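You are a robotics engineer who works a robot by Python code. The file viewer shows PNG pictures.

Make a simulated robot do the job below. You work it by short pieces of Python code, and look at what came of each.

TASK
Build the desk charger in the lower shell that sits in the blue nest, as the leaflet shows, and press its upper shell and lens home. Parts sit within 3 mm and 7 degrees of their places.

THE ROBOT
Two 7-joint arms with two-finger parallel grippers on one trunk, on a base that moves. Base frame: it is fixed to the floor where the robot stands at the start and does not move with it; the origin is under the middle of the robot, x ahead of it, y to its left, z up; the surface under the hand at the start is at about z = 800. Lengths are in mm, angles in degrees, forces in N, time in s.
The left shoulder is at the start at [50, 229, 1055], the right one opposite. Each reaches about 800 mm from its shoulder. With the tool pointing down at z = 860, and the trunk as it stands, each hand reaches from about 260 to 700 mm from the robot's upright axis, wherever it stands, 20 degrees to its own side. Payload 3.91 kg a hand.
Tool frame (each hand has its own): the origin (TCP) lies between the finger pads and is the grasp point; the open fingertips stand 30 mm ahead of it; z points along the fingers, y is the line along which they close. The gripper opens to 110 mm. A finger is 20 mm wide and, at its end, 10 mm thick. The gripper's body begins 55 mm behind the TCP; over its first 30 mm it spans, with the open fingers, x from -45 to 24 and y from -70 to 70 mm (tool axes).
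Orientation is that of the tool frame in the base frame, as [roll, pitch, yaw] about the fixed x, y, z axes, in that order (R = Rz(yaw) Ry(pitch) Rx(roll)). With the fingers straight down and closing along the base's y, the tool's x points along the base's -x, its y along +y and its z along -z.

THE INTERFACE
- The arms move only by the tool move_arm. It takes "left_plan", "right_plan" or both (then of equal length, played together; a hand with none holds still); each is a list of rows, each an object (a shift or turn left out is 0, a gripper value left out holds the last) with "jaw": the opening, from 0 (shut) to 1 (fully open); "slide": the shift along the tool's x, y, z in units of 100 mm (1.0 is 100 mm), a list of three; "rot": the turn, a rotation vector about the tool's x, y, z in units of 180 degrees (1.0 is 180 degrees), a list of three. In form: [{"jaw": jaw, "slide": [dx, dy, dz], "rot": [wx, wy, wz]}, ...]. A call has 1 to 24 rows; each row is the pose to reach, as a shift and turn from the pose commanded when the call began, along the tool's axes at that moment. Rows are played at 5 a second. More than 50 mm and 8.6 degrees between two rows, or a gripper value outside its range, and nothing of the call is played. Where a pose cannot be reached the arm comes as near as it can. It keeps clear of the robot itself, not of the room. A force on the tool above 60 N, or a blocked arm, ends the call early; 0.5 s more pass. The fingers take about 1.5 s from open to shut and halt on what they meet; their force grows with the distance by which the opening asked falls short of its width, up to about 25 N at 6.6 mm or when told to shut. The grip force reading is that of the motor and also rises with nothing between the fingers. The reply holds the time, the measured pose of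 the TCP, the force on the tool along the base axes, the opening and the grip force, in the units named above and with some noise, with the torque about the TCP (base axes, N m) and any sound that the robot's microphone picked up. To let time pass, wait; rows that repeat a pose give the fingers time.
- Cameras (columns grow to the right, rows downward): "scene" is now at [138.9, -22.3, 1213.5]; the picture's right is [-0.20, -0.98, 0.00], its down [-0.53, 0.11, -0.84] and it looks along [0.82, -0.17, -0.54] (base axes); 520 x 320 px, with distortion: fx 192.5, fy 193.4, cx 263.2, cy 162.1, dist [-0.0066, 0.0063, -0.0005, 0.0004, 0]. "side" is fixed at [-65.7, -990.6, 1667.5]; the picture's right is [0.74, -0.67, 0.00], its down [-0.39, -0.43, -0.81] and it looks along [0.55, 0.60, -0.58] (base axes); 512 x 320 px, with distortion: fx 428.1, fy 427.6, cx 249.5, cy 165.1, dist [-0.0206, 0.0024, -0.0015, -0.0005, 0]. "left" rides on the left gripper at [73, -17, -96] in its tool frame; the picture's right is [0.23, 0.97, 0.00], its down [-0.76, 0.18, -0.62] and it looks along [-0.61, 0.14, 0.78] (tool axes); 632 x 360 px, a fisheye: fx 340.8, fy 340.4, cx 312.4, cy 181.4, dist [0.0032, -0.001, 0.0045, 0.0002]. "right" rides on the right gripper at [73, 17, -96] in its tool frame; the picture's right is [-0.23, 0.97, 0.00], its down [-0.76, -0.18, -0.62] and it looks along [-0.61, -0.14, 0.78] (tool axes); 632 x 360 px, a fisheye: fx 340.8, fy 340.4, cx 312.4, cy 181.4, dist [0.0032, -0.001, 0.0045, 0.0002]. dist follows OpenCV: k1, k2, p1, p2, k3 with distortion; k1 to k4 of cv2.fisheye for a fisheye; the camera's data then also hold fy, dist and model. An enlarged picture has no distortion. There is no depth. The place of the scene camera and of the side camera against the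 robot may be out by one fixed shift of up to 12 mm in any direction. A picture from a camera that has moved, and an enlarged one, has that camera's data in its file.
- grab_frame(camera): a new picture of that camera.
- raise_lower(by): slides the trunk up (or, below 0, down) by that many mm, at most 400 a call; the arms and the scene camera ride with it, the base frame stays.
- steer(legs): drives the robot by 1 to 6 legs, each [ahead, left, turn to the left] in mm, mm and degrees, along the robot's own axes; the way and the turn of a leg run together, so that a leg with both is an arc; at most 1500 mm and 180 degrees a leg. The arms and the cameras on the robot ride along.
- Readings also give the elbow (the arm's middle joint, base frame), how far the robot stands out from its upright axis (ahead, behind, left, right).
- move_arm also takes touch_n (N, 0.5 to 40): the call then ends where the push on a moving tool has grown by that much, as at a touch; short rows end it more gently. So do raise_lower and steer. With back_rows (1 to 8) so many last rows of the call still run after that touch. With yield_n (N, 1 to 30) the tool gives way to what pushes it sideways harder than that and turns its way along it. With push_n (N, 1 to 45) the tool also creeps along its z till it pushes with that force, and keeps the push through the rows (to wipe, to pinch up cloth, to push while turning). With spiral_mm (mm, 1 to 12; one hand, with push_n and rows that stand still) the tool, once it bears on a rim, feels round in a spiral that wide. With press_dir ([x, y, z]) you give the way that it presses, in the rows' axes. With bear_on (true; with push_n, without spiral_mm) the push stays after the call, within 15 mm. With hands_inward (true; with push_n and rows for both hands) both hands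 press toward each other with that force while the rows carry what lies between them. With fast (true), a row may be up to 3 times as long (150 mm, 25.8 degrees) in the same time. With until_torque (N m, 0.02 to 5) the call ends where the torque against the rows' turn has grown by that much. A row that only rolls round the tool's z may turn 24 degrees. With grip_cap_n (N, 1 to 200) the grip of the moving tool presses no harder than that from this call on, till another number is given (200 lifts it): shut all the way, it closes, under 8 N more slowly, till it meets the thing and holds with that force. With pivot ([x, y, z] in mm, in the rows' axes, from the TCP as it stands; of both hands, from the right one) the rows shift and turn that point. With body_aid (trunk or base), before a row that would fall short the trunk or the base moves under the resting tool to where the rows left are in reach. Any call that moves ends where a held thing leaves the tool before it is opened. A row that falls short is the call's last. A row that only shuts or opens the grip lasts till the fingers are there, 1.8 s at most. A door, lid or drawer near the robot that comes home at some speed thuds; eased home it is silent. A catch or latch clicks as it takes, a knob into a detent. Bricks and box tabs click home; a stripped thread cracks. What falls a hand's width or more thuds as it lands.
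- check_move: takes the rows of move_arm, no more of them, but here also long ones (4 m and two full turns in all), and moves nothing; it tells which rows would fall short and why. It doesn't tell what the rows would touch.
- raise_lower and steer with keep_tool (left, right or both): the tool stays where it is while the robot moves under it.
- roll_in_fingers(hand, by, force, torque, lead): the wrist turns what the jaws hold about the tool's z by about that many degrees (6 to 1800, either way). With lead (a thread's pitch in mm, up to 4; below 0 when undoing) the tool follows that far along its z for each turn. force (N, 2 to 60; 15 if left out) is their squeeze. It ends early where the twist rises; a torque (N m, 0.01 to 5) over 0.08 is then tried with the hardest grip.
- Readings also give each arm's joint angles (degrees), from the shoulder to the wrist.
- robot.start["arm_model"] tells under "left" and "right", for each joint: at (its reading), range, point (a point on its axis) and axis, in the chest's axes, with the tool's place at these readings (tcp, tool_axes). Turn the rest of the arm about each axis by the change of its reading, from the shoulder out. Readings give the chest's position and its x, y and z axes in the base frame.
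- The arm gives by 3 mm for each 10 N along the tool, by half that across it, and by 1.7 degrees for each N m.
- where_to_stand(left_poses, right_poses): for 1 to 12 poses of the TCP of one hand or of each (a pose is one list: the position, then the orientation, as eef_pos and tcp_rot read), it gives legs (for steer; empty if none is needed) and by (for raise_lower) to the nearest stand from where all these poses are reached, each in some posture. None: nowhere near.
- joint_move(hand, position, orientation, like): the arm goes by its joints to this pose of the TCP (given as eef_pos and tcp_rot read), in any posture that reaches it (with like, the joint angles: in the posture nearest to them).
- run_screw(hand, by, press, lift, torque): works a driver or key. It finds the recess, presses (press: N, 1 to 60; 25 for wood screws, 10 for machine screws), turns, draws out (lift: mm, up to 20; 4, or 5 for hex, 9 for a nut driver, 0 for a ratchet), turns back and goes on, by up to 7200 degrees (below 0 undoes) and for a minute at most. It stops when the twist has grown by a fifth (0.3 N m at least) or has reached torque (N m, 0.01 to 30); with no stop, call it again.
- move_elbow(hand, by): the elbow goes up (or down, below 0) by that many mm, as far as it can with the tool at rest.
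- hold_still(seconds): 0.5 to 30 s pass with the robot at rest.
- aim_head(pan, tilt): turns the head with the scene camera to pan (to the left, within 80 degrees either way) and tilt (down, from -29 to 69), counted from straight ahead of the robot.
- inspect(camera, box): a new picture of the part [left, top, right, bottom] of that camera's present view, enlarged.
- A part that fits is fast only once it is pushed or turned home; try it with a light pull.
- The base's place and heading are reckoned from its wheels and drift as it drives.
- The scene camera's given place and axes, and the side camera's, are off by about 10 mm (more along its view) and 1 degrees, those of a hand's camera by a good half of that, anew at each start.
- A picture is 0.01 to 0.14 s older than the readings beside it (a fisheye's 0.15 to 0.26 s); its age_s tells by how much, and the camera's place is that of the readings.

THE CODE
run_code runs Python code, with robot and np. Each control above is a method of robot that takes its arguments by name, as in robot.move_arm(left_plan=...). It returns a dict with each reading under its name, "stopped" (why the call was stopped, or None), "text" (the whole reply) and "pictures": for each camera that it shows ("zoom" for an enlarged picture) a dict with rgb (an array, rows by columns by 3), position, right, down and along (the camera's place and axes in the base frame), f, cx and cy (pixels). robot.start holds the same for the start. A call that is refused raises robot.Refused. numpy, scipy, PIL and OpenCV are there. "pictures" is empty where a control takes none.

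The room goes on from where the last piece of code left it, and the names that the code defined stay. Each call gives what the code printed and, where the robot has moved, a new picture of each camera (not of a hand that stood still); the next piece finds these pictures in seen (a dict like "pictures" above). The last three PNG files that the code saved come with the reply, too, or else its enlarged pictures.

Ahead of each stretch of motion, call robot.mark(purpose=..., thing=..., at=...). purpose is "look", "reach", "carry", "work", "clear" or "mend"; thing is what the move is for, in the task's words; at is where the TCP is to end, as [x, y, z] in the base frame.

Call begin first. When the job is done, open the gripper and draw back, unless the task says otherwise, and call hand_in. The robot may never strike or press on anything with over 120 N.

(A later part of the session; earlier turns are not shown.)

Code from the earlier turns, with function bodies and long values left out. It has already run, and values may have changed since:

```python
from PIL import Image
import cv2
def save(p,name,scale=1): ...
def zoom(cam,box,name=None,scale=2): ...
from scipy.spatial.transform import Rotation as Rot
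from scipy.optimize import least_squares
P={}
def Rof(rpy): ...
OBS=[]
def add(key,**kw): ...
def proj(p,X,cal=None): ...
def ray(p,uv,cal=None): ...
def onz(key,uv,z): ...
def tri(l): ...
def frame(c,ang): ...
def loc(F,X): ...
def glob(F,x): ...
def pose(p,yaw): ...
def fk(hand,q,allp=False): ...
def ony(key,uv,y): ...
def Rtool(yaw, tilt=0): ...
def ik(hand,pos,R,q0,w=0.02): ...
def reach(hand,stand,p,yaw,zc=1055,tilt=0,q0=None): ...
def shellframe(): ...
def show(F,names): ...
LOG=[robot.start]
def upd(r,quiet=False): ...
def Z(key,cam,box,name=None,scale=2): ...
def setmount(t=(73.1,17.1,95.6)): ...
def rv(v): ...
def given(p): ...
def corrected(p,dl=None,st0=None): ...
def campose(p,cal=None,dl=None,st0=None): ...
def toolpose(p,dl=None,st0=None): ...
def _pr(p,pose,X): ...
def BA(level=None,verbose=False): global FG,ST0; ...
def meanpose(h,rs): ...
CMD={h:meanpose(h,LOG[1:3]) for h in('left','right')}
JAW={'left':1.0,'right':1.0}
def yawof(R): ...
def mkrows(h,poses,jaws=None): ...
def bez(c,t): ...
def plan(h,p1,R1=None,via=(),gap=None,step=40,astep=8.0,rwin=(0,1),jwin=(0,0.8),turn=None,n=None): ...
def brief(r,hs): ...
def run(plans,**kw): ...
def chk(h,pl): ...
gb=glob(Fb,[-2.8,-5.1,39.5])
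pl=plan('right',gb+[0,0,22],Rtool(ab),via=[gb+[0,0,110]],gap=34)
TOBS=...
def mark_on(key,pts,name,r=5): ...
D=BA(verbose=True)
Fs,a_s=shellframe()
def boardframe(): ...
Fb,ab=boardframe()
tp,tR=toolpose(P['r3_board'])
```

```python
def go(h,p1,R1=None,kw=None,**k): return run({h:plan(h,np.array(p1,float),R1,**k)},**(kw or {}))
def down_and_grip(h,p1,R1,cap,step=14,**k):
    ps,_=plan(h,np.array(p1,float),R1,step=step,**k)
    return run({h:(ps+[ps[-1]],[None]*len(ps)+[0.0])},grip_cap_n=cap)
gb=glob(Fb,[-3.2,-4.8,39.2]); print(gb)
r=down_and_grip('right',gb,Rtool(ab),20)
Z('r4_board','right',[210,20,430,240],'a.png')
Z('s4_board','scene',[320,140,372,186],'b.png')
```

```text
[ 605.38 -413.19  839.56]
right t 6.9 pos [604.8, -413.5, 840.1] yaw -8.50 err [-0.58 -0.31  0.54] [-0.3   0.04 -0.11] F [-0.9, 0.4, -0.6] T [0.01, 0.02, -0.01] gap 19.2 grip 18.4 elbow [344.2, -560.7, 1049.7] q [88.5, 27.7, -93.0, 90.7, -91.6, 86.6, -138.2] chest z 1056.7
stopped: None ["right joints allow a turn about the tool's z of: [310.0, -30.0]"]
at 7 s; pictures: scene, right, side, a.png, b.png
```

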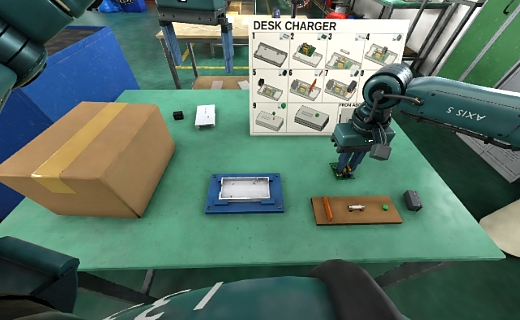

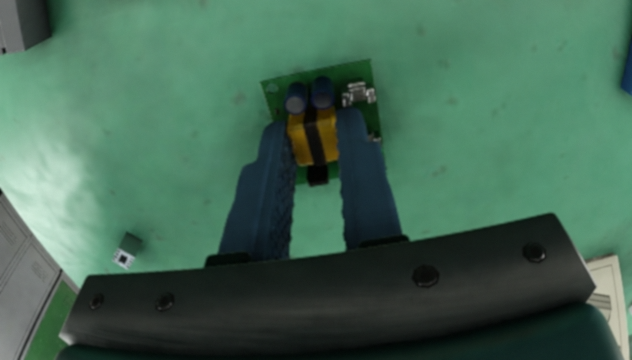

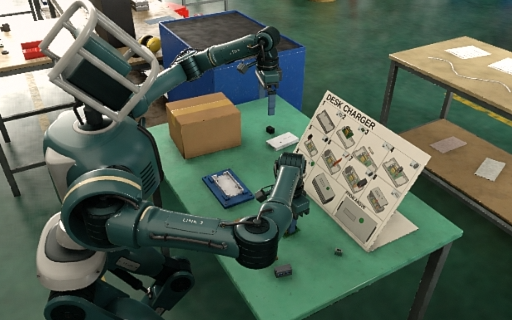

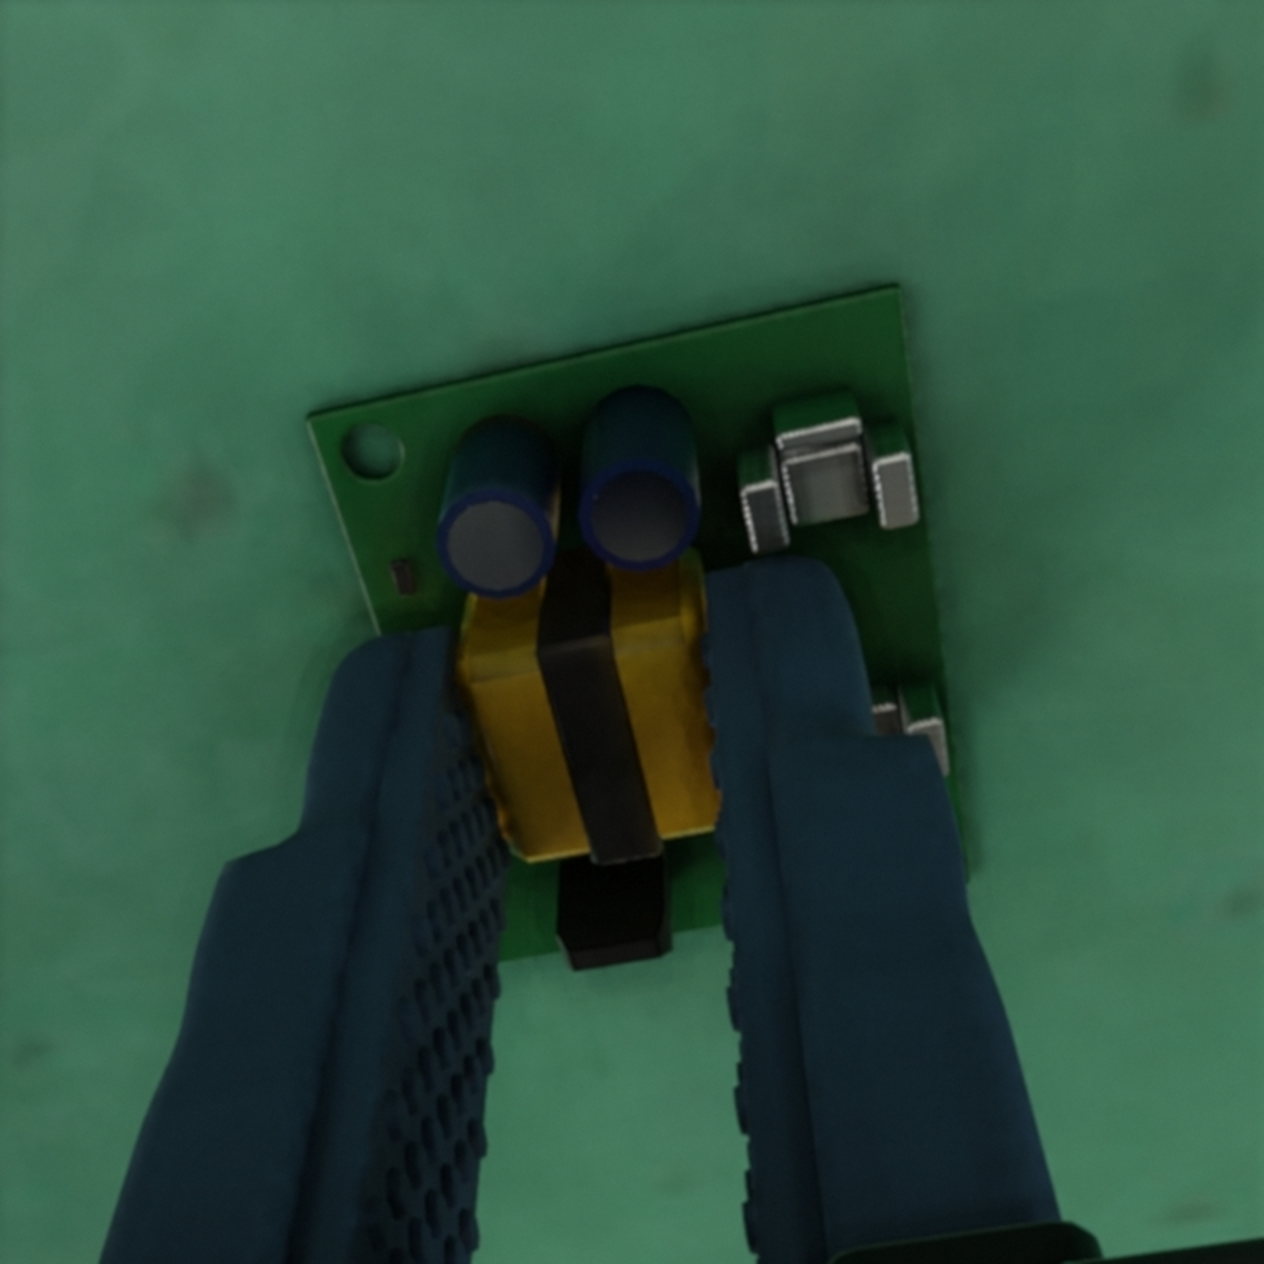

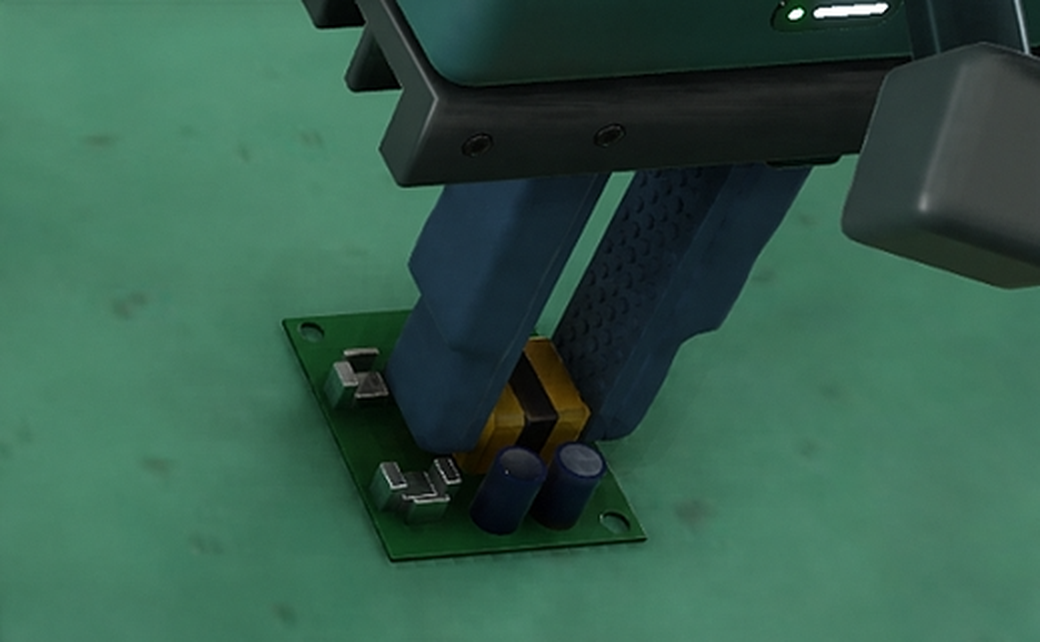

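```python
UP=np.array([0,0,1.0])
def arc(h,p1,R1,h0=60,h1=50,rwin=(0.15,0.92),**k):
    p1=np.array(p1,float)
    return plan(h,p1,R1,via=[CMD[h][0]+UP*h0,p1+UP*h1],rwin=rwin,**k)
seat=glob(Fs,[-8.2,-5.3,-6.5+39.4]); print(seat)
pl=arc('right',seat+UP*14,Rtool(a_s),h0=90,h1=55); print(len(pl[0])); chk('right',pl)
robot.mark(purpose='carry',thing='circuit board',at=seat.tolist())
r=run({'right':pl})
Z('r5_board','right',[215,0,435,220],'a.png')
Z('s5_nest','scene',[200,160,290,218],'b.png')
Z('d5_nest','side',[195,160,270,212],'c.png')
```

```text
[ 598.3  -144.63  858.26]
16
every row is in reach
right t 9.6 pos [600.6, -237.9, 910.5] yaw -66.80 err [0. 0. 0.] [ 0.   -0.   36.21] F [-0.8, -0.5, -0.4] T [-0.02, -0.01, -0.01] gap 0.1 grip 17.7 elbow [419.6, -475.9, 1091.7] q [96.8, 6.7, -89.5, 93.1, -83.2, 90.9, -56.4] chest z 1056.9
stopped: stopped in row 12 (right hand): the held thing left the tool; the commanded pose is now the measured one ["right joints allow a turn about the tool's z of: [230.0, -110.0]", 'stopped in row 12 (right hand): the held thing left the tool; the commanded pose is now the measured one']
at 10 s; pictures: scene, right, side, a.png, b.png, c.png
```

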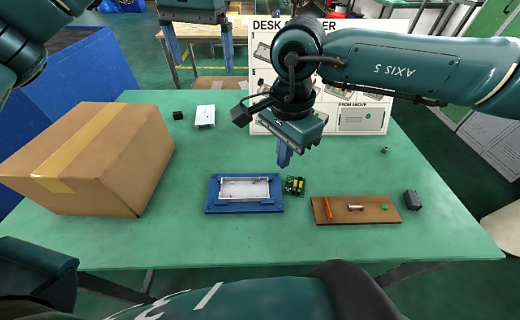

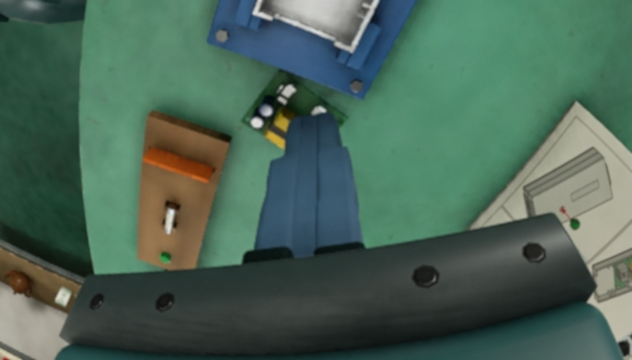

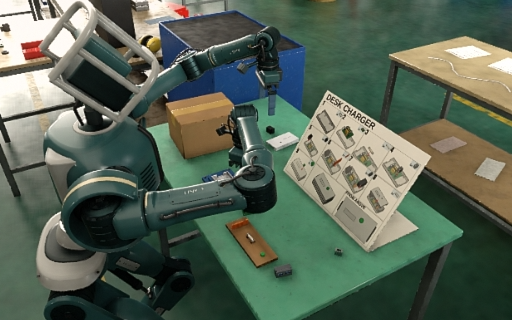

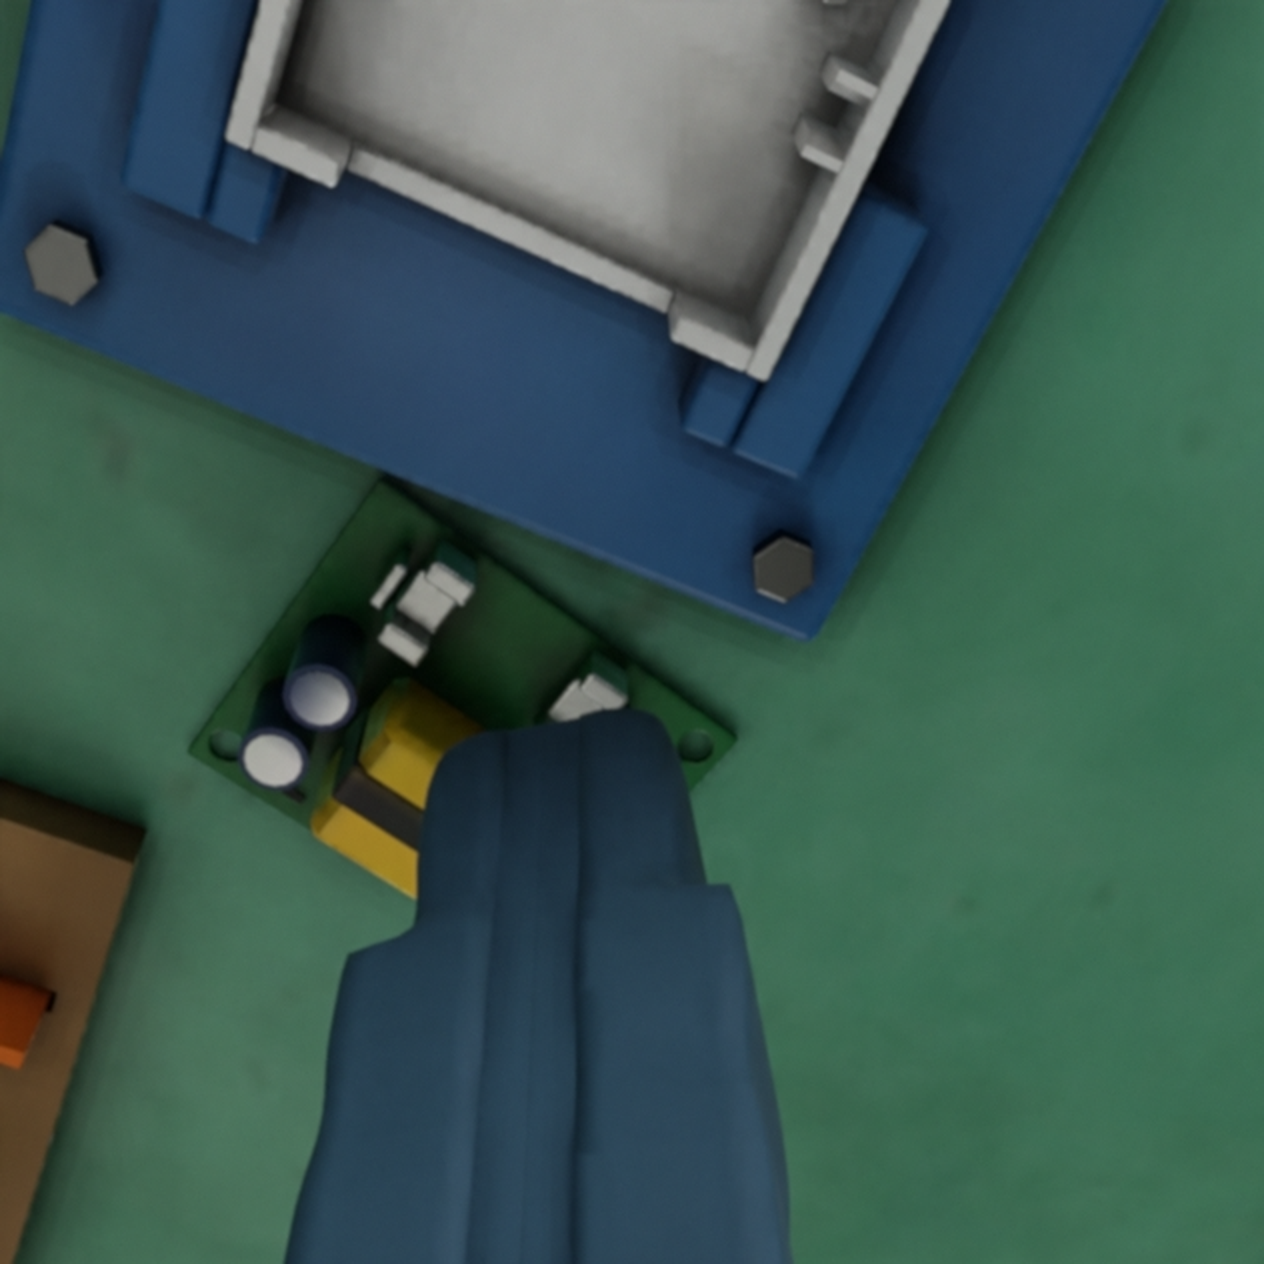

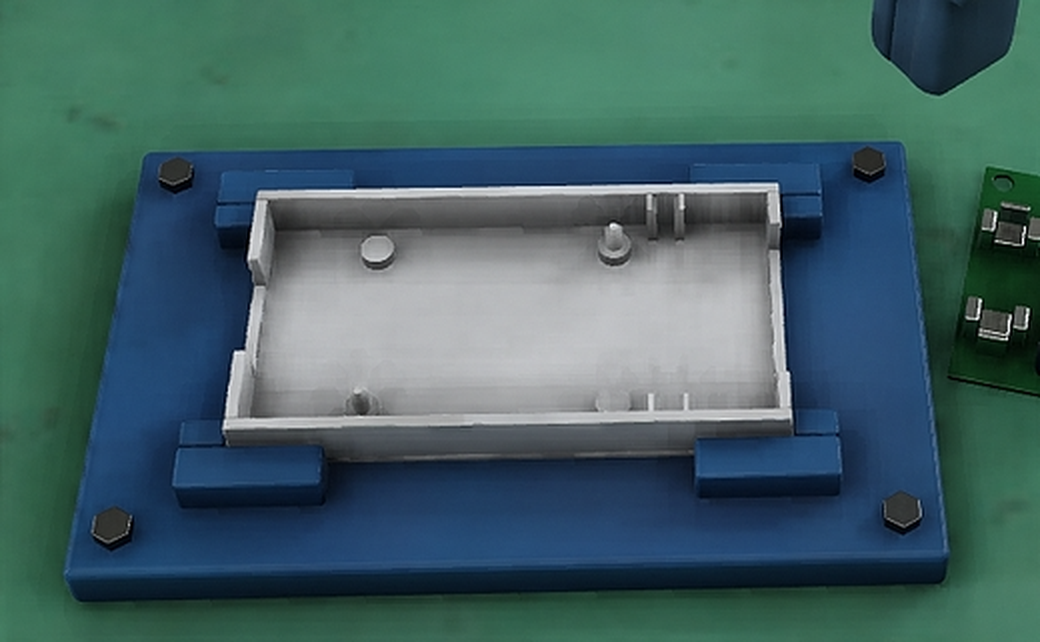

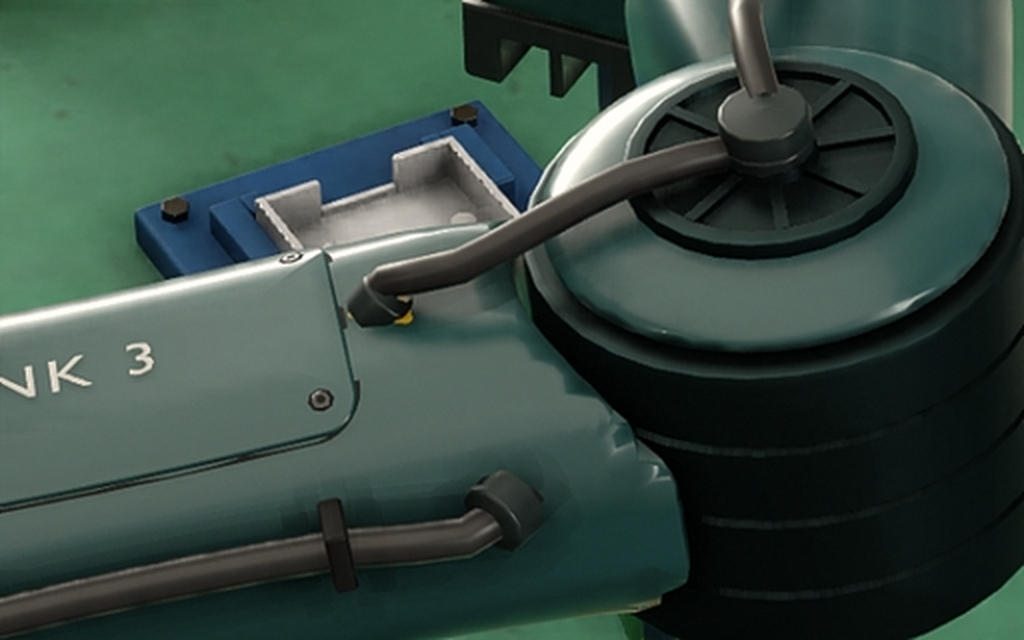

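```python
CMD['right']=(np.array(r['right_eef_pos']),Rtool(yawof(Rof(r['right_tcp_rot']))))
Z('s5_board','scene',[278,168,314,202],'a.png')
Z('r5_b2','right',[235,60,355,160],'b.png')
Z('r5_tray','right',[125,100,245,275],'c.png')
```

```text
at 10 s; pictures: a.png, b.png, c.png
```

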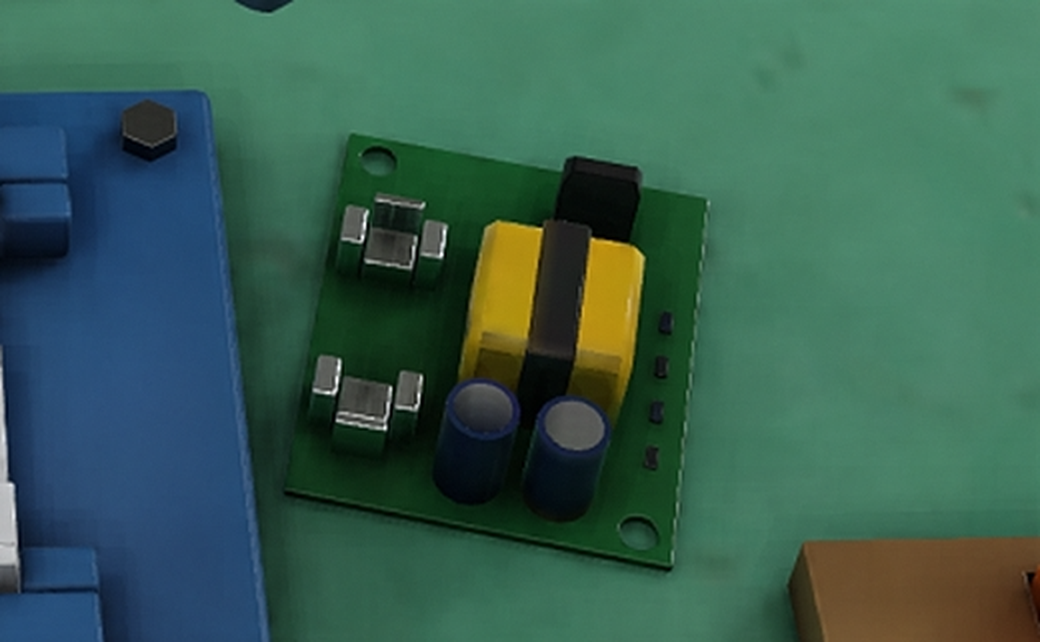

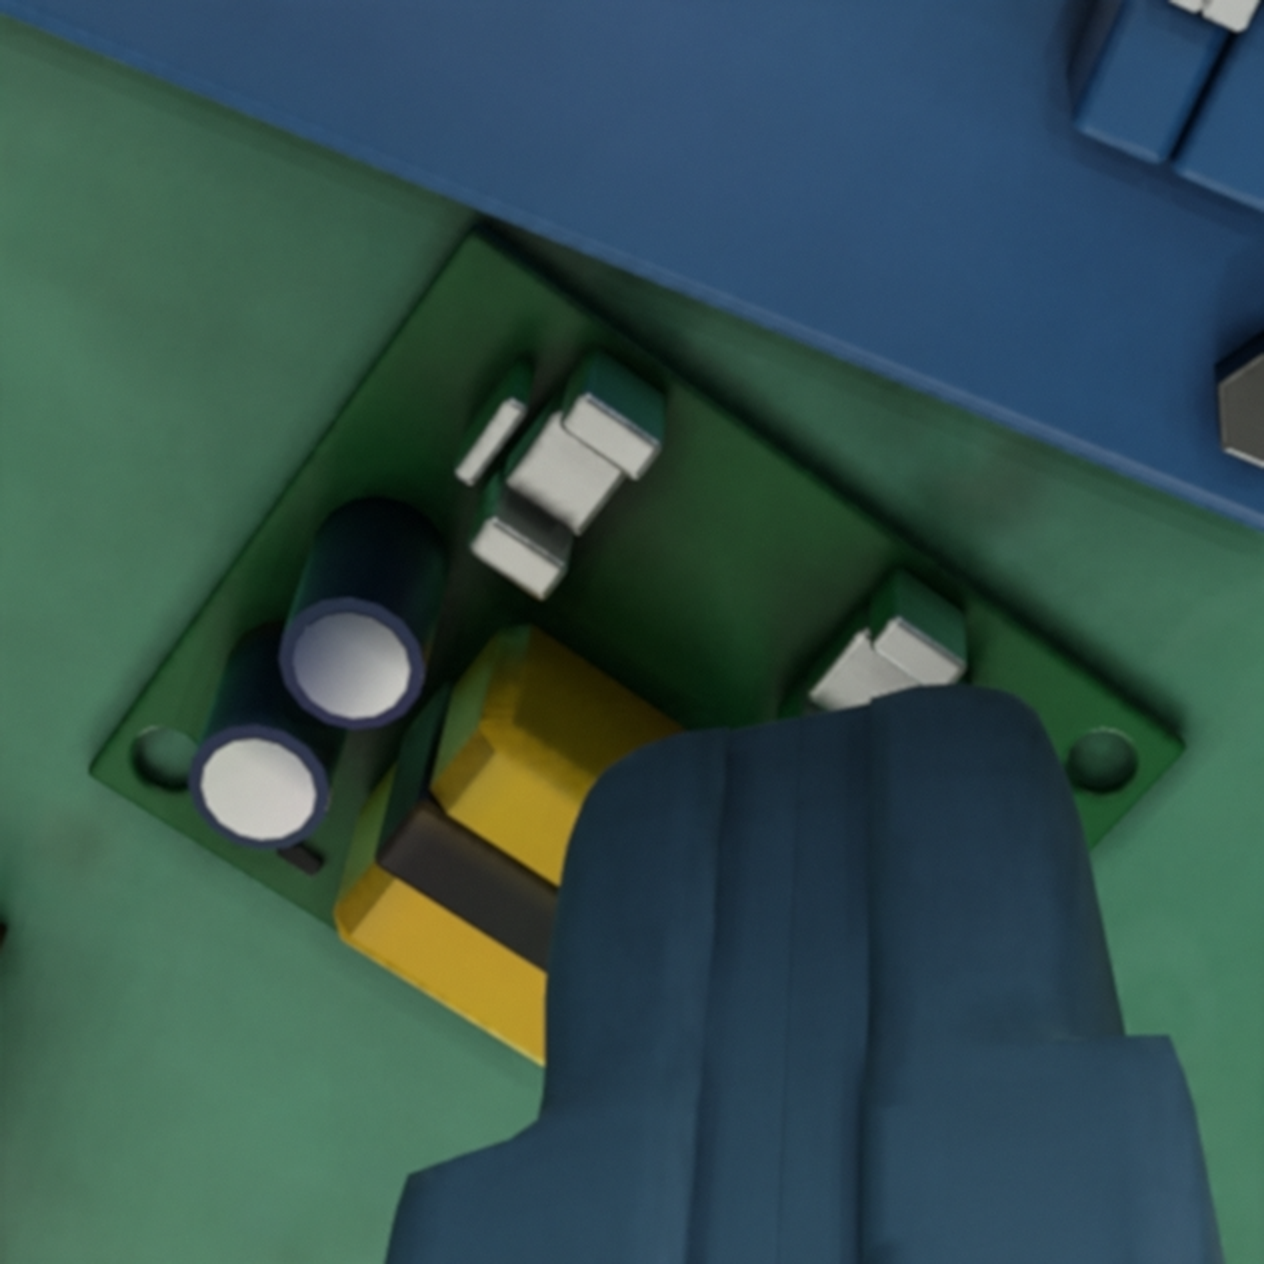

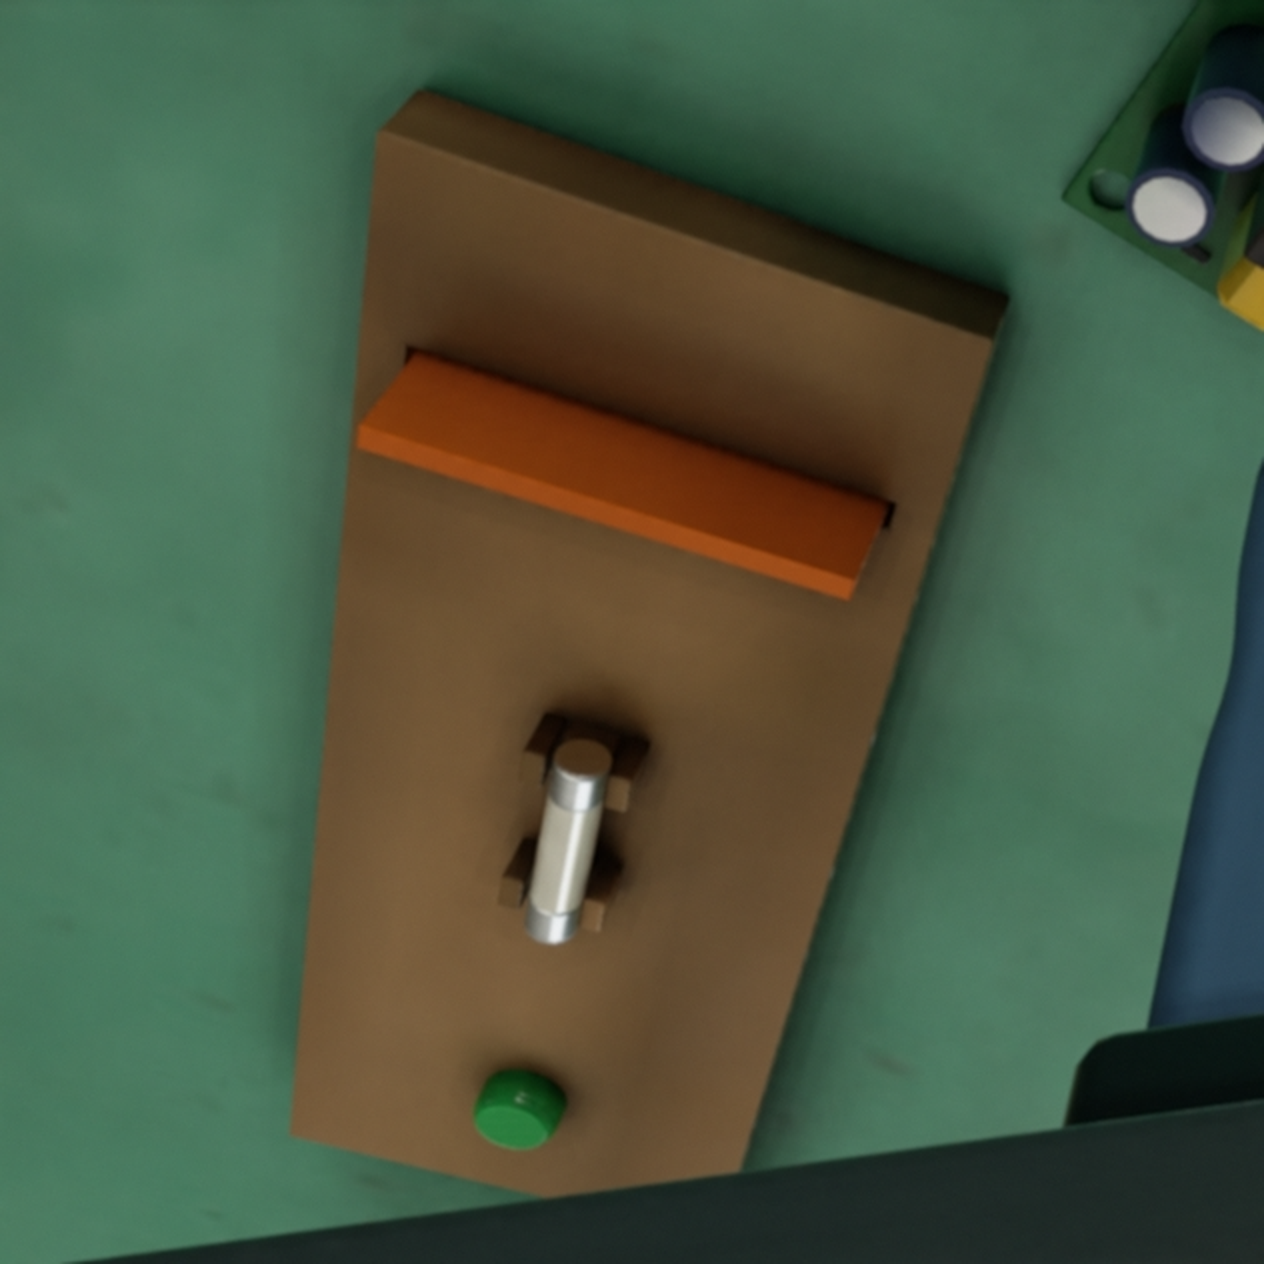

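```python
add('r5_board',bNR=(62,265),bFR=(783,570),sNR=(226,138),sFR=(766,381))
add('r5_tray',tNL=(378,131),tFL=(994,339),tNR=(291,1135),wN=(359,437),wF=(852,590),fuL=(583,759),lens=(516,1122))
add('s5_nest',bFL=(176,171),bFR=(869,159),bNL=(112,523),bNR=(902,508),sFL=(258,191),sFR=(778,183),sNL=(223,429),sNR=(792,419),pFL=(378,247),pFR=(614,225))
add('s5_board',bFR=(150,122),tFL=(804,542),c2FL=(352,133),c2FR=(709,198),c2NL=(286,490),c2NR=(671,566),cho2F=(378,162),cho2N=(637,532),cap21=(484,409),cap22=(574,424))
add('r5_b2',c2NL=(475,228),c2FL=(1185,745),c2NR=(90,772),cho2F=(1102,760),cap21=(352,665),cap22=(261,789))
add('d5_nest',bNL=(175,206),bFL=(464,112))
D=BA(verbose=True)
Fs,a_s=shellframe(); Fb,ab=boardframe(); print(Fs[0],a_s,Fb[0],ab)
BM={k:loc(Fb,D[k]) for k in 'cFL cFR cNL cNR choF choN cap1 cap2 jFL jNL jNR trT'.split()}
def fitrigid(obs,F0,dof=6,prior=None):
    # obs: (picture, model point, uv)
    def mk(x):
        if dof==3: return F0[0]+[x[0],x[1],0],rv([0,0,x[2]])@F0[1]
        if dof==4: return F0[0]+x[:3],rv([0,0,x[3]])@F0[1]
        return F0[0]+x[:3],rv(x[3:])@F0[1]
    def f(x):
        F=mk(x); r=np.concatenate([proj(P[k],glob(F,X))-np.array(uv) for k,X,uv in obs])/2
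        return r if prior is None else np.concatenate([r,x/np.array(prior)])
    s=least_squares(f,np.zeros(dof)); print('fit res',np.round(s.fun[:2*len(obs)]*2,1))
    return mk(s.x)
def angs(F): return Rot.from_matrix(F[1]).as_euler('xyz',degrees=True)
ob=[('s5_board',BM[n],uv) for n,uv in dict(cFL=(352,133),cFR=(709,198),cNL=(286,490),cNR=(671,566),choF=(378,162),choN=(637,532),cap1=(484,409),cap2=(574,424)).items()]+[('r5_b2',BM[n],uv) for n,uv in dict(cNL=(475,228),cFL=(1185,745),cNR=(90,772),choF=(1102,760),cap1=(352,665),cap2=(261,789)).items()]
Fb2=fitrigid(ob,frame([585,-275,800.3],-28)); print(Fb2[0],angs(Fb2))
# board in the tool at the failed grip
def intool(F,key):
    tp,tR=toolpose(P[key]); return tR.T@(F[0]-tp),tR.T@F[1]
ob=[('r4_board',BM[n],uv) for n,uv in dict(cNR=(307,417),cNL=(900,286),choN=(373,451),cap1=(640,517),cap2=(497,545),jNL=(895,490),jNR=(765,516)).items()]
F=fitrigid(ob,Fb,6,prior=[5,5,5,.5,.5,2]); t=intool(F,'r4_board'); print('in tool',t[0],angs(F))
# transistor
for k,uv,z in [('s5_board',(566,157),13),('s5_board',(641,166),13),('s5_board',(556,222),0),('s5_board',(633,241),0),('r5_b2',(281,665),15.3),('r5_b2',(425,665),15.3)]: print(loc(Fb2,onz(k,uv,Fb2[0][2]+z)))
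for k,uv,z in [('r3_board',(584,810),13),('r3_board',(670,796),13),('r3_board',(572,720),0),('r3_board',(667,706),0),('r1_hs',(881,238),0),('r1_hs',(953,189),0),('r1_hs',(913,281),13),('r1_hs',(984,233),13)]: print(loc(Fb,onz(k,uv,Fb[0][2]+z)))
```

```text
rms 0.71 it 5
bad [('d0_nest', 'sNR', [-3.1, -0.7]), ('d0_in', 'iNR', [0.6, 3.6]), ('s1_top', 'iNL', [-0.0, 3.4]), ('s1_top', 'iNR', [-1.4, 3.2])]
{'scene': array([-0.  ,  1.28,  4.43,  0.16,  0.38, -0.67]), 'side': array([ 5.61, 10.59,  8.74,  0.29, -0.3 , -0.1 ]), 'left': array([-3.7 , -3.97,  1.14, -0.4 ,  0.79, -0.27]), 'right': array([ 0.26,  1.06, -1.28,  0.15, -0.63, -0.64])} 
sd [[0.73 0.64 0.79 0.07 0.09 0.07]
 [1.59 1.09 1.94 0.04 0.07 0.06]
 [0.57 0.48 0.42 0.17 0.19 0.08]
 [0.23 0.27 0.4  0.08 0.08 0.06]] 
ST0 [-4.47 -1.62  0.29] FG [ 9.73  1.01 29.98] 
TOBS [ 0.08 -0.12 -0.45 -0.08 -0.32 -0.28 -0.07  0.52 -1.15  0.63 -0.64  1.24 -2.26  0.81 -0.05 -0.18 -0.17 -0.05 -0.1   0.33  0.23 -0.15  0.14 -0.74  0.09  1.09
 -0.13  0.16  0.31 -1.18  0.29 -0.53  1.49 -1.17]
{('left', 2): [0.14, 0.04, -0.13, 0.0, -0.02, 0.03], ('right', 0): [-0.09, -0.33, 0.03, 0.03, 0.04, 0.1], ('right', 2): [0.08, -0.23, -0.18, -0.05, 0.01, 0.1], ('scene', 0): [0.04, 0.3, -0.25, 0.03, 0.01, 0.02], ('scene', 2): [0.09, -0.05, 0.09, -0.03, 0.01, 0.03], ('right', 3): [-0.88, -0.06, 0.75, 0.0, 0.11, -0.01], ('scene', 3): [-0.01, -0.01, 0.12, -0.01, -0.02, 0.0], ('right', 5): [0.41, 0.97, -0.19, -0.1, -0.01, -0.51], ('scene', 5): [-0.08, -0.25, -0.0, -0.01, 0.0, -0.03]}
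[ 601.21 -154.34  825.69] -102.9648373849855 [ 609.18 -409.19  800.73] -8.33854209357352
fit res [-1.9 -0.4 -1.6  2.3 -2.1 -0.4  0.1  1.5  1.  -2.7  0.9  1.2 -0.5 -1.8 -0.4  1.  -0.3  0.9 -0.2 -0.8  1.2  3.1 -2.3  1.3  0.8 -0.9 -0.  -1.5]
[ 591.91 -275.47  800.35] [  0.27   0.02 -27.55]
fit res [-0.1  0.4 -0.1  0.1 -0.2  0.1 -0.2 -1.2  0.3 -0.1  0.2  0.3  0.   0.5]
in tool [-2.88  5.2  38.39] [ 0.09  0.18 -8.53]
[20.94 -3.94 13.03]
[ 21.71 -13.5   13.07]
[20.43 -4.66  0.03]
[ 19.66 -14.82   0.08]
[-25.18  -0.75  15.29]
[-18.08   4.72  15.27]
[ 20.91 -13.24  13.  ]
[21.11 -4.44 13.  ]
[ 17.98 -14.13   0.  ]
[18.47 -3.99  0.  ]
[ 18.57 -13.65  -0.  ]
[18.54 -3.8   0.  ]
[ 21.67 -14.01  13.  ]
[21.59 -4.61 13.  ]
at 10 s; pictures: none, as the robot has not moved
```

```python
OBS[:]=[o for o in OBS if not((o[0],o[1]) in [('d0_nest','sNR'),('d0_in','iNR'),('s1_top','iNL'),('s1_top','iNR')])]
ab2=angs(Fb2)[2]; Fb2=frame([Fb2[0][0],Fb2[0][1],800.5],ab2)
gb=glob(Fb2,[-1.85,-5.0,32.3]); print(gb)
pl=plan('right',gb,Rtool(ab2-90),via=[gb+UP*75,gb+UP*60],gap=62,rwin=(0,0.72),jwin=(0,0.45),step=22); print(len(pl[0]))
for (p,R),j in zip(*pl): print(p,round(yawof(R),1),round(j*110))
robot.mark(purpose='mend',thing='circuit board',at=gb.tolist())
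r=run({'right':pl})
Z('r6_board','right',[200,20,440,220],'a.png')
Z('s6_board','scene',[272,160,320,204],'b.png')
```

```text
[ 587.95 -279.04  832.8 ]
9
[ 598.49 -244.77  909.89] -74.6 15
[ 595.44 -254.69  908.12] -82.5 31
[ 591.97 -265.99  903.14] -90.3 46
[ 589.39 -274.36  892.06] -98.1 61
[ 588.37 -277.69  877.72] -106.0 62
[ 588.05 -278.72  863.44] -113.8 62
[ 587.97 -278.99  850.54] -117.6 62
[ 587.95 -279.04  840.01] -117.6 62
[ 587.95 -279.04  832.8 ] -117.6 62
right t 11.9 pos [587.7, -280.4, 832.5] yaw -117.40 err [-0.25 -1.36 -0.3 ] [-0.18  0.09  0.15] F [0.3, -0.7, -0.6] T [0.0, -0.01, -0.01] gap 62.6 grip 0.1 elbow [399.4, -510.9, 1055.6] q [90.6, 13.9, -96.8, 98.1, -90.3, 83.4, -8.0] chest z 1056.9
stopped: None ["right joints allow a turn about the tool's z of: [180.0, -160.0]"]
at 12 s; pictures: scene, right, side, a.png, b.png
```

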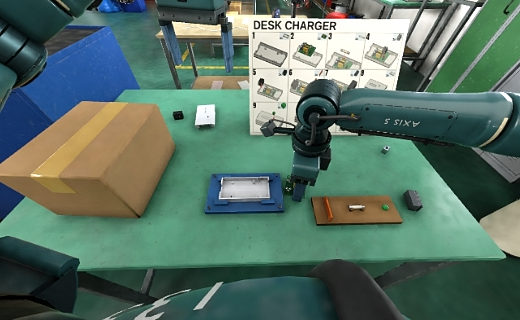

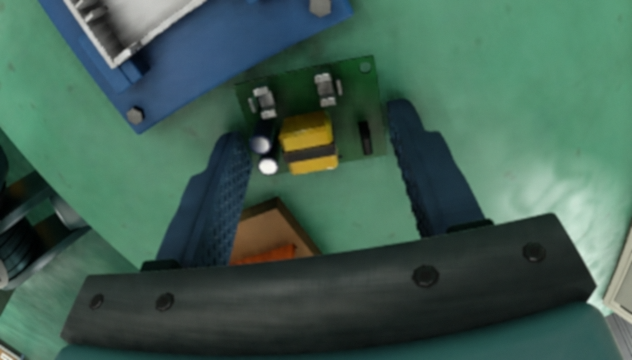

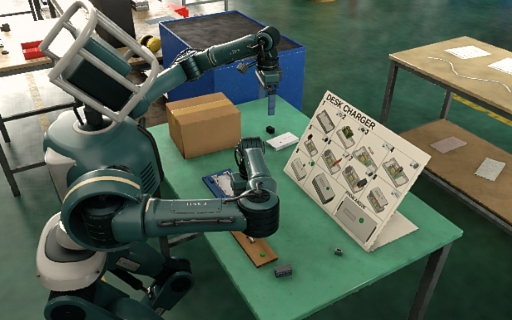

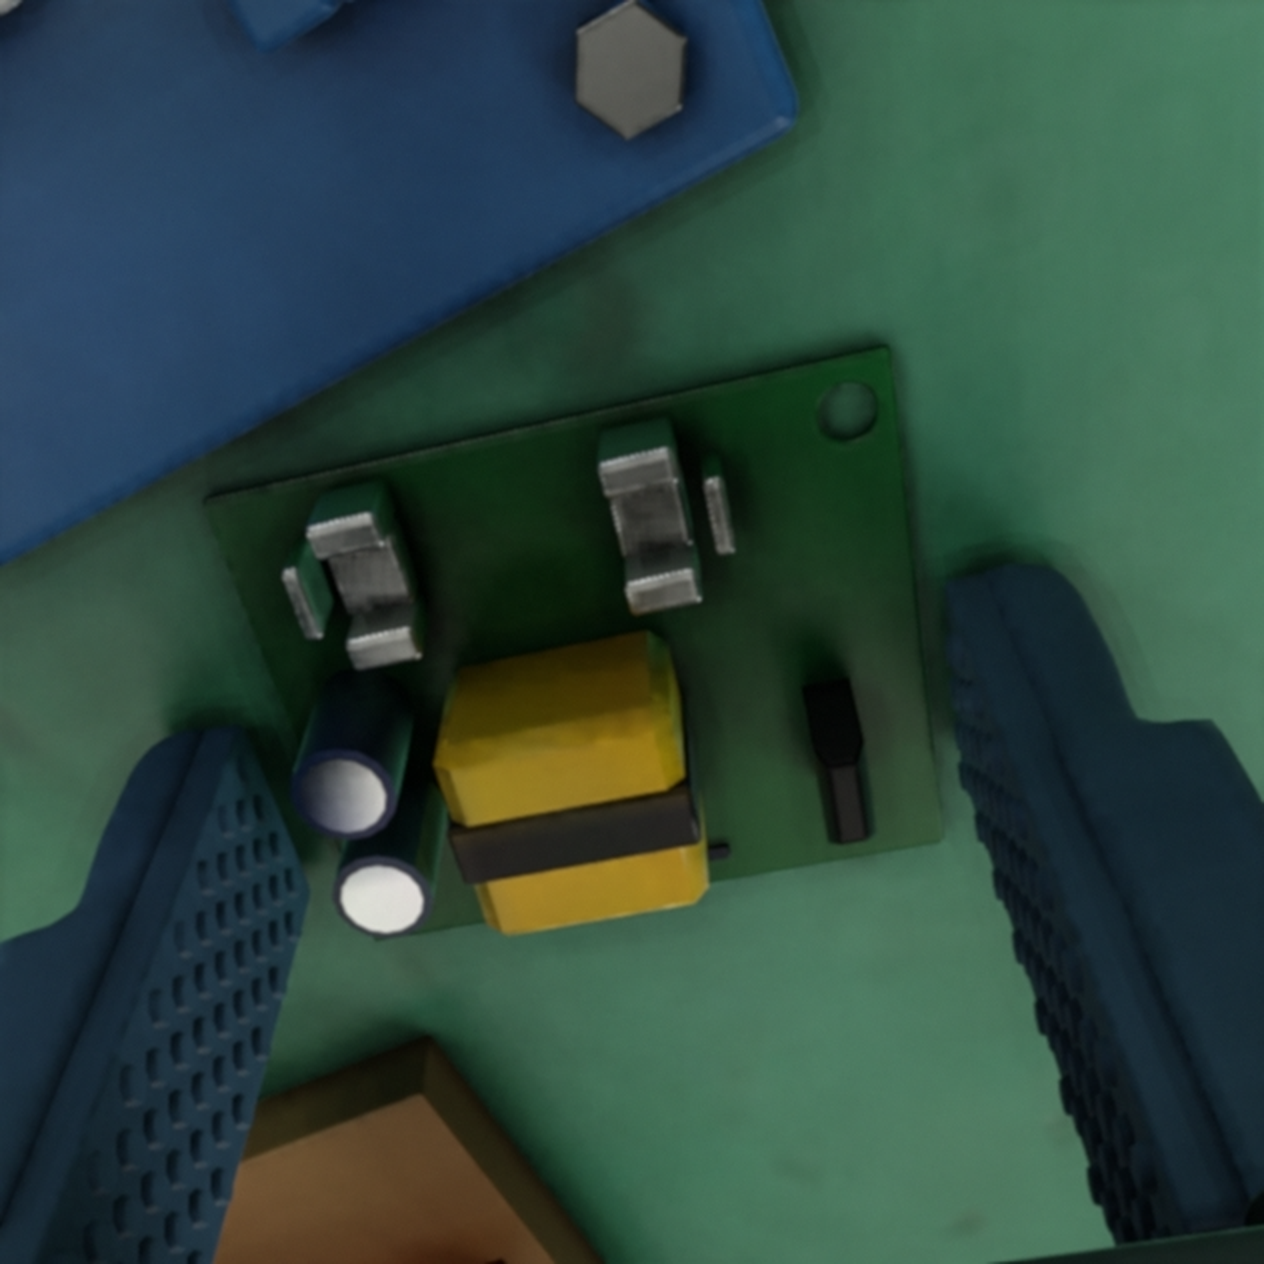

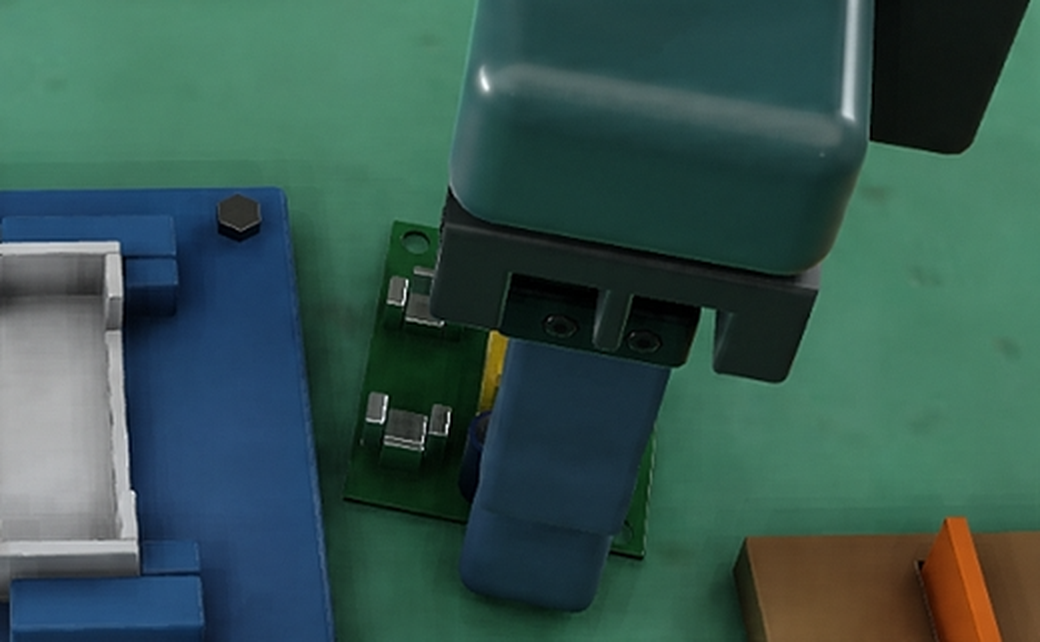

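```python
add('r6_board',c2NL=(204,501),c2FL=(888,347),c2FR=(943,843),cho2F=(847,410),cap21=(344,794),cap22=(383,897),bFR=(631,69),tFL=(423,1095))
add('s6_board',bFR=(239,211),tFL=(746,538),c2FL=(395,221),c2NL=(345,496),c2NR=(644,554),cho2F=(416,242),wF=(956,518))
TOBS+=[('r6_board','r6_board',1,-1,31.3,(243,726)),('r6_board','r6_board',-1,-1,31.3,(311,893)),('r6_board','r6_board',1,1,31.3,(947,579))]
D=BA(verbose=True); Fs,a_s=shellframe(); print(Fs[0],a_s)
ob6=[('r6_board',BM[n],uv) for n,uv in dict(cNL=(204,501),cFL=(888,347),cFR=(943,843),choF=(847,410),cap1=(344,794),cap2=(383,897),jNL=(344,535),jNR=(385,647),jFL=(637,470)).items()]
F=fitrigid(ob6,Fb2,6,prior=[5,5,5,.3,.3,2]); t=intool(F,'r6_board'); print('board',F[0],angs(F),'in tool',t[0],'tool in board',loc(F,toolpose(P['r6_board'])[0]),yawof(toolpose(P['r6_board'])[1]))
print('tool',toolpose(P['r6_board'])[0],CMD['right'][0])
zb=F[0][2]
for n,uv,z in [('stopL',(282,569),7.8),('stopL',(296,567),7.8),('stopL',(322,636),7.8),('stopR',(704,478),7.8),('stopR',(720,476),7.8),('stopR',(735,551),7.8),('jawR',(599,462),7.8),('jawR',(667,448),7.8),('jawR',(674,478),7.8),('jawR2',(627,584),7.8),('jawR2',(702,601),7.8),('tr',(803,686),0),('tr',(848,679),0),('tr top',(822,767),13),('tr top',(864,840),13)]:
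    print(n,loc(F,onz('r6_board',uv,zb+z)))
```

```text
rms 0.69 it 6
{'scene': array([-0.22,  1.13,  4.11,  0.14,  0.38, -0.65]), 'side': array([ 4.99, 10.51,  8.95,  0.3 , -0.28, -0.07]), 'left': array([-3.8 , -3.94,  1.11, -0.39,  0.83, -0.25]), 'right': array([ 0.35,  1.18, -1.37,  0.2 , -0.67, -0.62])} 
sd [[0.7  0.62 0.75 0.07 0.08 0.07]
 [1.55 1.07 1.84 0.04 0.07 0.06]
 [0.57 0.47 0.41 0.17 0.19 0.08]
 [0.22 0.26 0.38 0.08 0.08 0.06]] 
ST0 [-4.46 -1.36  0.29] FG [ 9.73  1.01 29.98] 
TOBS [ 0.39  0.14 -0.13  0.18 -0.5  -0.29 -0.14  0.53 -1.32  0.65 -0.84  1.2  -2.28  0.86  0.02 -0.15 -0.13  0.03 -0.16  0.27  0.17 -0.19  0.21 -0.58  0.2   1.25
 -0.15  0.23  0.15 -1.19  0.13 -0.57  1.32 -1.15 -1.85 -0.78 -1.03 -0.33  0.04  0.54]
{('left', 2): [0.05, 0.05, -0.06, 0.01, -0.02, 0.03], ('right', 0): [-0.17, -0.26, 0.24, 0.05, 0.01, 0.12], ('right', 2): [-0.01, -0.1, -0.1, -0.03, 0.02, 0.11], ('scene', 0): [0.12, 0.24, -0.19, 0.02, 0.01, 0.01], ('scene', 2): [0.04, -0.02, 0.11, -0.02, 0.01, 0.01], ('right', 3): [-1.12, 0.22, 0.87, 0.01, 0.1, -0.01], ('scene', 3): [-0.02, -0.01, 0.11, -0.01, -0.01, -0.0], ('right', 5): [0.15, 1.07, -0.46, -0.18, 0.05, -0.5], ('scene', 5): [-0.08, -0.29, -0.07, -0.01, 0.0, -0.02], ('right', 6): [0.76, -0.66, -0.2, 0.01, -0.06, -0.01], ('scene', 6): [-0.02, 0.06, 0.04, 0.0, 0.0, 0.01]}
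[ 600.95 -154.06  826.06] -103.01989020417092
fit res [ 1.6 -1.1  1.  -1.2 -0.4 -4.3  1.   2.2 -1.7  0.8 -2.   0.5  1.1  1.7 -1.   1.2  0.2 -0.5]
board [ 591.07 -275.27  800.35] [ -0.34  -0.07 -27.52] in tool [ 6.04  0.9  31.52] tool in board [-0.83 -6.23 31.49] -117.54903416585292
tool [ 587.51 -280.23  831.87] [ 587.95 -279.04  832.8 ]
stopL [-22.06  19.57   7.94]
stopL [-20.88  19.49   7.94]
stopL [-20.82  13.16   7.9 ]
stopR [12.94 19.52  7.9 ]
stopR [14.19 19.4   7.9 ]
stopR [14.28 13.03  7.86]
jawR [ 5.2  22.57  7.93]
jawR [10.58 22.49  7.92]
jawR [10.65 20.03  7.91]
jawR2 [ 5.18 12.14  7.87]
jawR2 [10.89  9.32  7.84]
tr [17.94 -4.53 -0.05]
tr [22.01 -4.71 -0.05]
tr top [18.29 -5.37 12.95]
tr top [ 20.86 -13.53  12.89]
at 12 s; pictures: none, as the robot has not moved
```

```python
p=CMD['right'][0]+F[1]@np.array([-0.8,1.0,0]); R=CMD['right'][1]
r=run({'right':([(p,R),(p,R)],[None,0.0])},grip_cap_n=12)
Z('r7_board','right',[200,20,440,220])
r=run({'right':([(p+UP*2.5,R),(p+UP*5,R)]+[(p+UP*5,R)]*3,None)})
Z('r8_board','right',[200,20,440,220],'a.png')
def flow(k1,k2,pts,w=22):
    a=cv2.cvtColor(P[k1]['rgb'],cv2.COLOR_RGB2GRAY); b=cv2.cvtColor(P[k2]['rgb'],cv2.COLOR_RGB2GRAY)
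    s=P[k1]['scale']; p0=((np.array(pts,np.float32)+0.5)/s-0.5).reshape(-1,1,2)
    p1,st,_=cv2.calcOpticalFlowPyrLK(a,b,p0,None,winSize=(w,w),maxLevel=2)
    return (p1-p0).reshape(-1,2)*s
pts=[(344,535),(385,647),(637,470),(665,592),(847,410),(690,790),(455,828)]
print(flow('r6_board','r7_board',pts)); print(flow('r7_board','r8_board',pts))
```

```text
right t 13.5 pos [586.8, -278.1, 831.4] yaw -117.40 err [-0.91 -0.31 -1.39] [-0.09  0.05  0.15] F [0.1, -0.7, 0.3] T [-0.02, 0.0, -0.01] gap 47.4 grip 12.0 elbow [397.2, -508.8, 1057.6] q [90.6, 13.7, -96.7, 98.2, -90.4, 83.4, -7.8] chest z 1056.9
stopped: None ["right joints allow a turn about the tool's z of: [180.0, -160.0]"]
right t 14.6 pos [587.2, -278.3, 836.6] yaw -117.40 err [-0.51 -0.51 -1.19] [-0.09  0.05  0.15] F [0.3, -0.5, 0.3] T [0.01, 0.02, 0.01] gap 47.4 grip 12.6 elbow [399.3, -509.4, 1060.0] q [91.0, 13.8, -96.4, 98.3, -89.9, 83.8, -7.8] chest z 1056.9
stopped: None ["right joints allow a turn about the tool's z of: [180.0, -160.0]"]
[[49.38 -2.61]
 [21.69  2.29]
 [17.86  4.94]
 [12.98  5.41]
 [12.37  5.72]
 [14.05  3.7 ]
 [15.46  2.95]]
[[  0.31  -0.1 ]
 [ -0.09   0.01]
 [ -0.14   0.13]
 [  0.11  -0.09]
 [ 62.72 -18.87]
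 [ -0.26  -0.11]
 [  0.29  -0.34]]
at 15 s; pictures: scene, right, side, a.png
```

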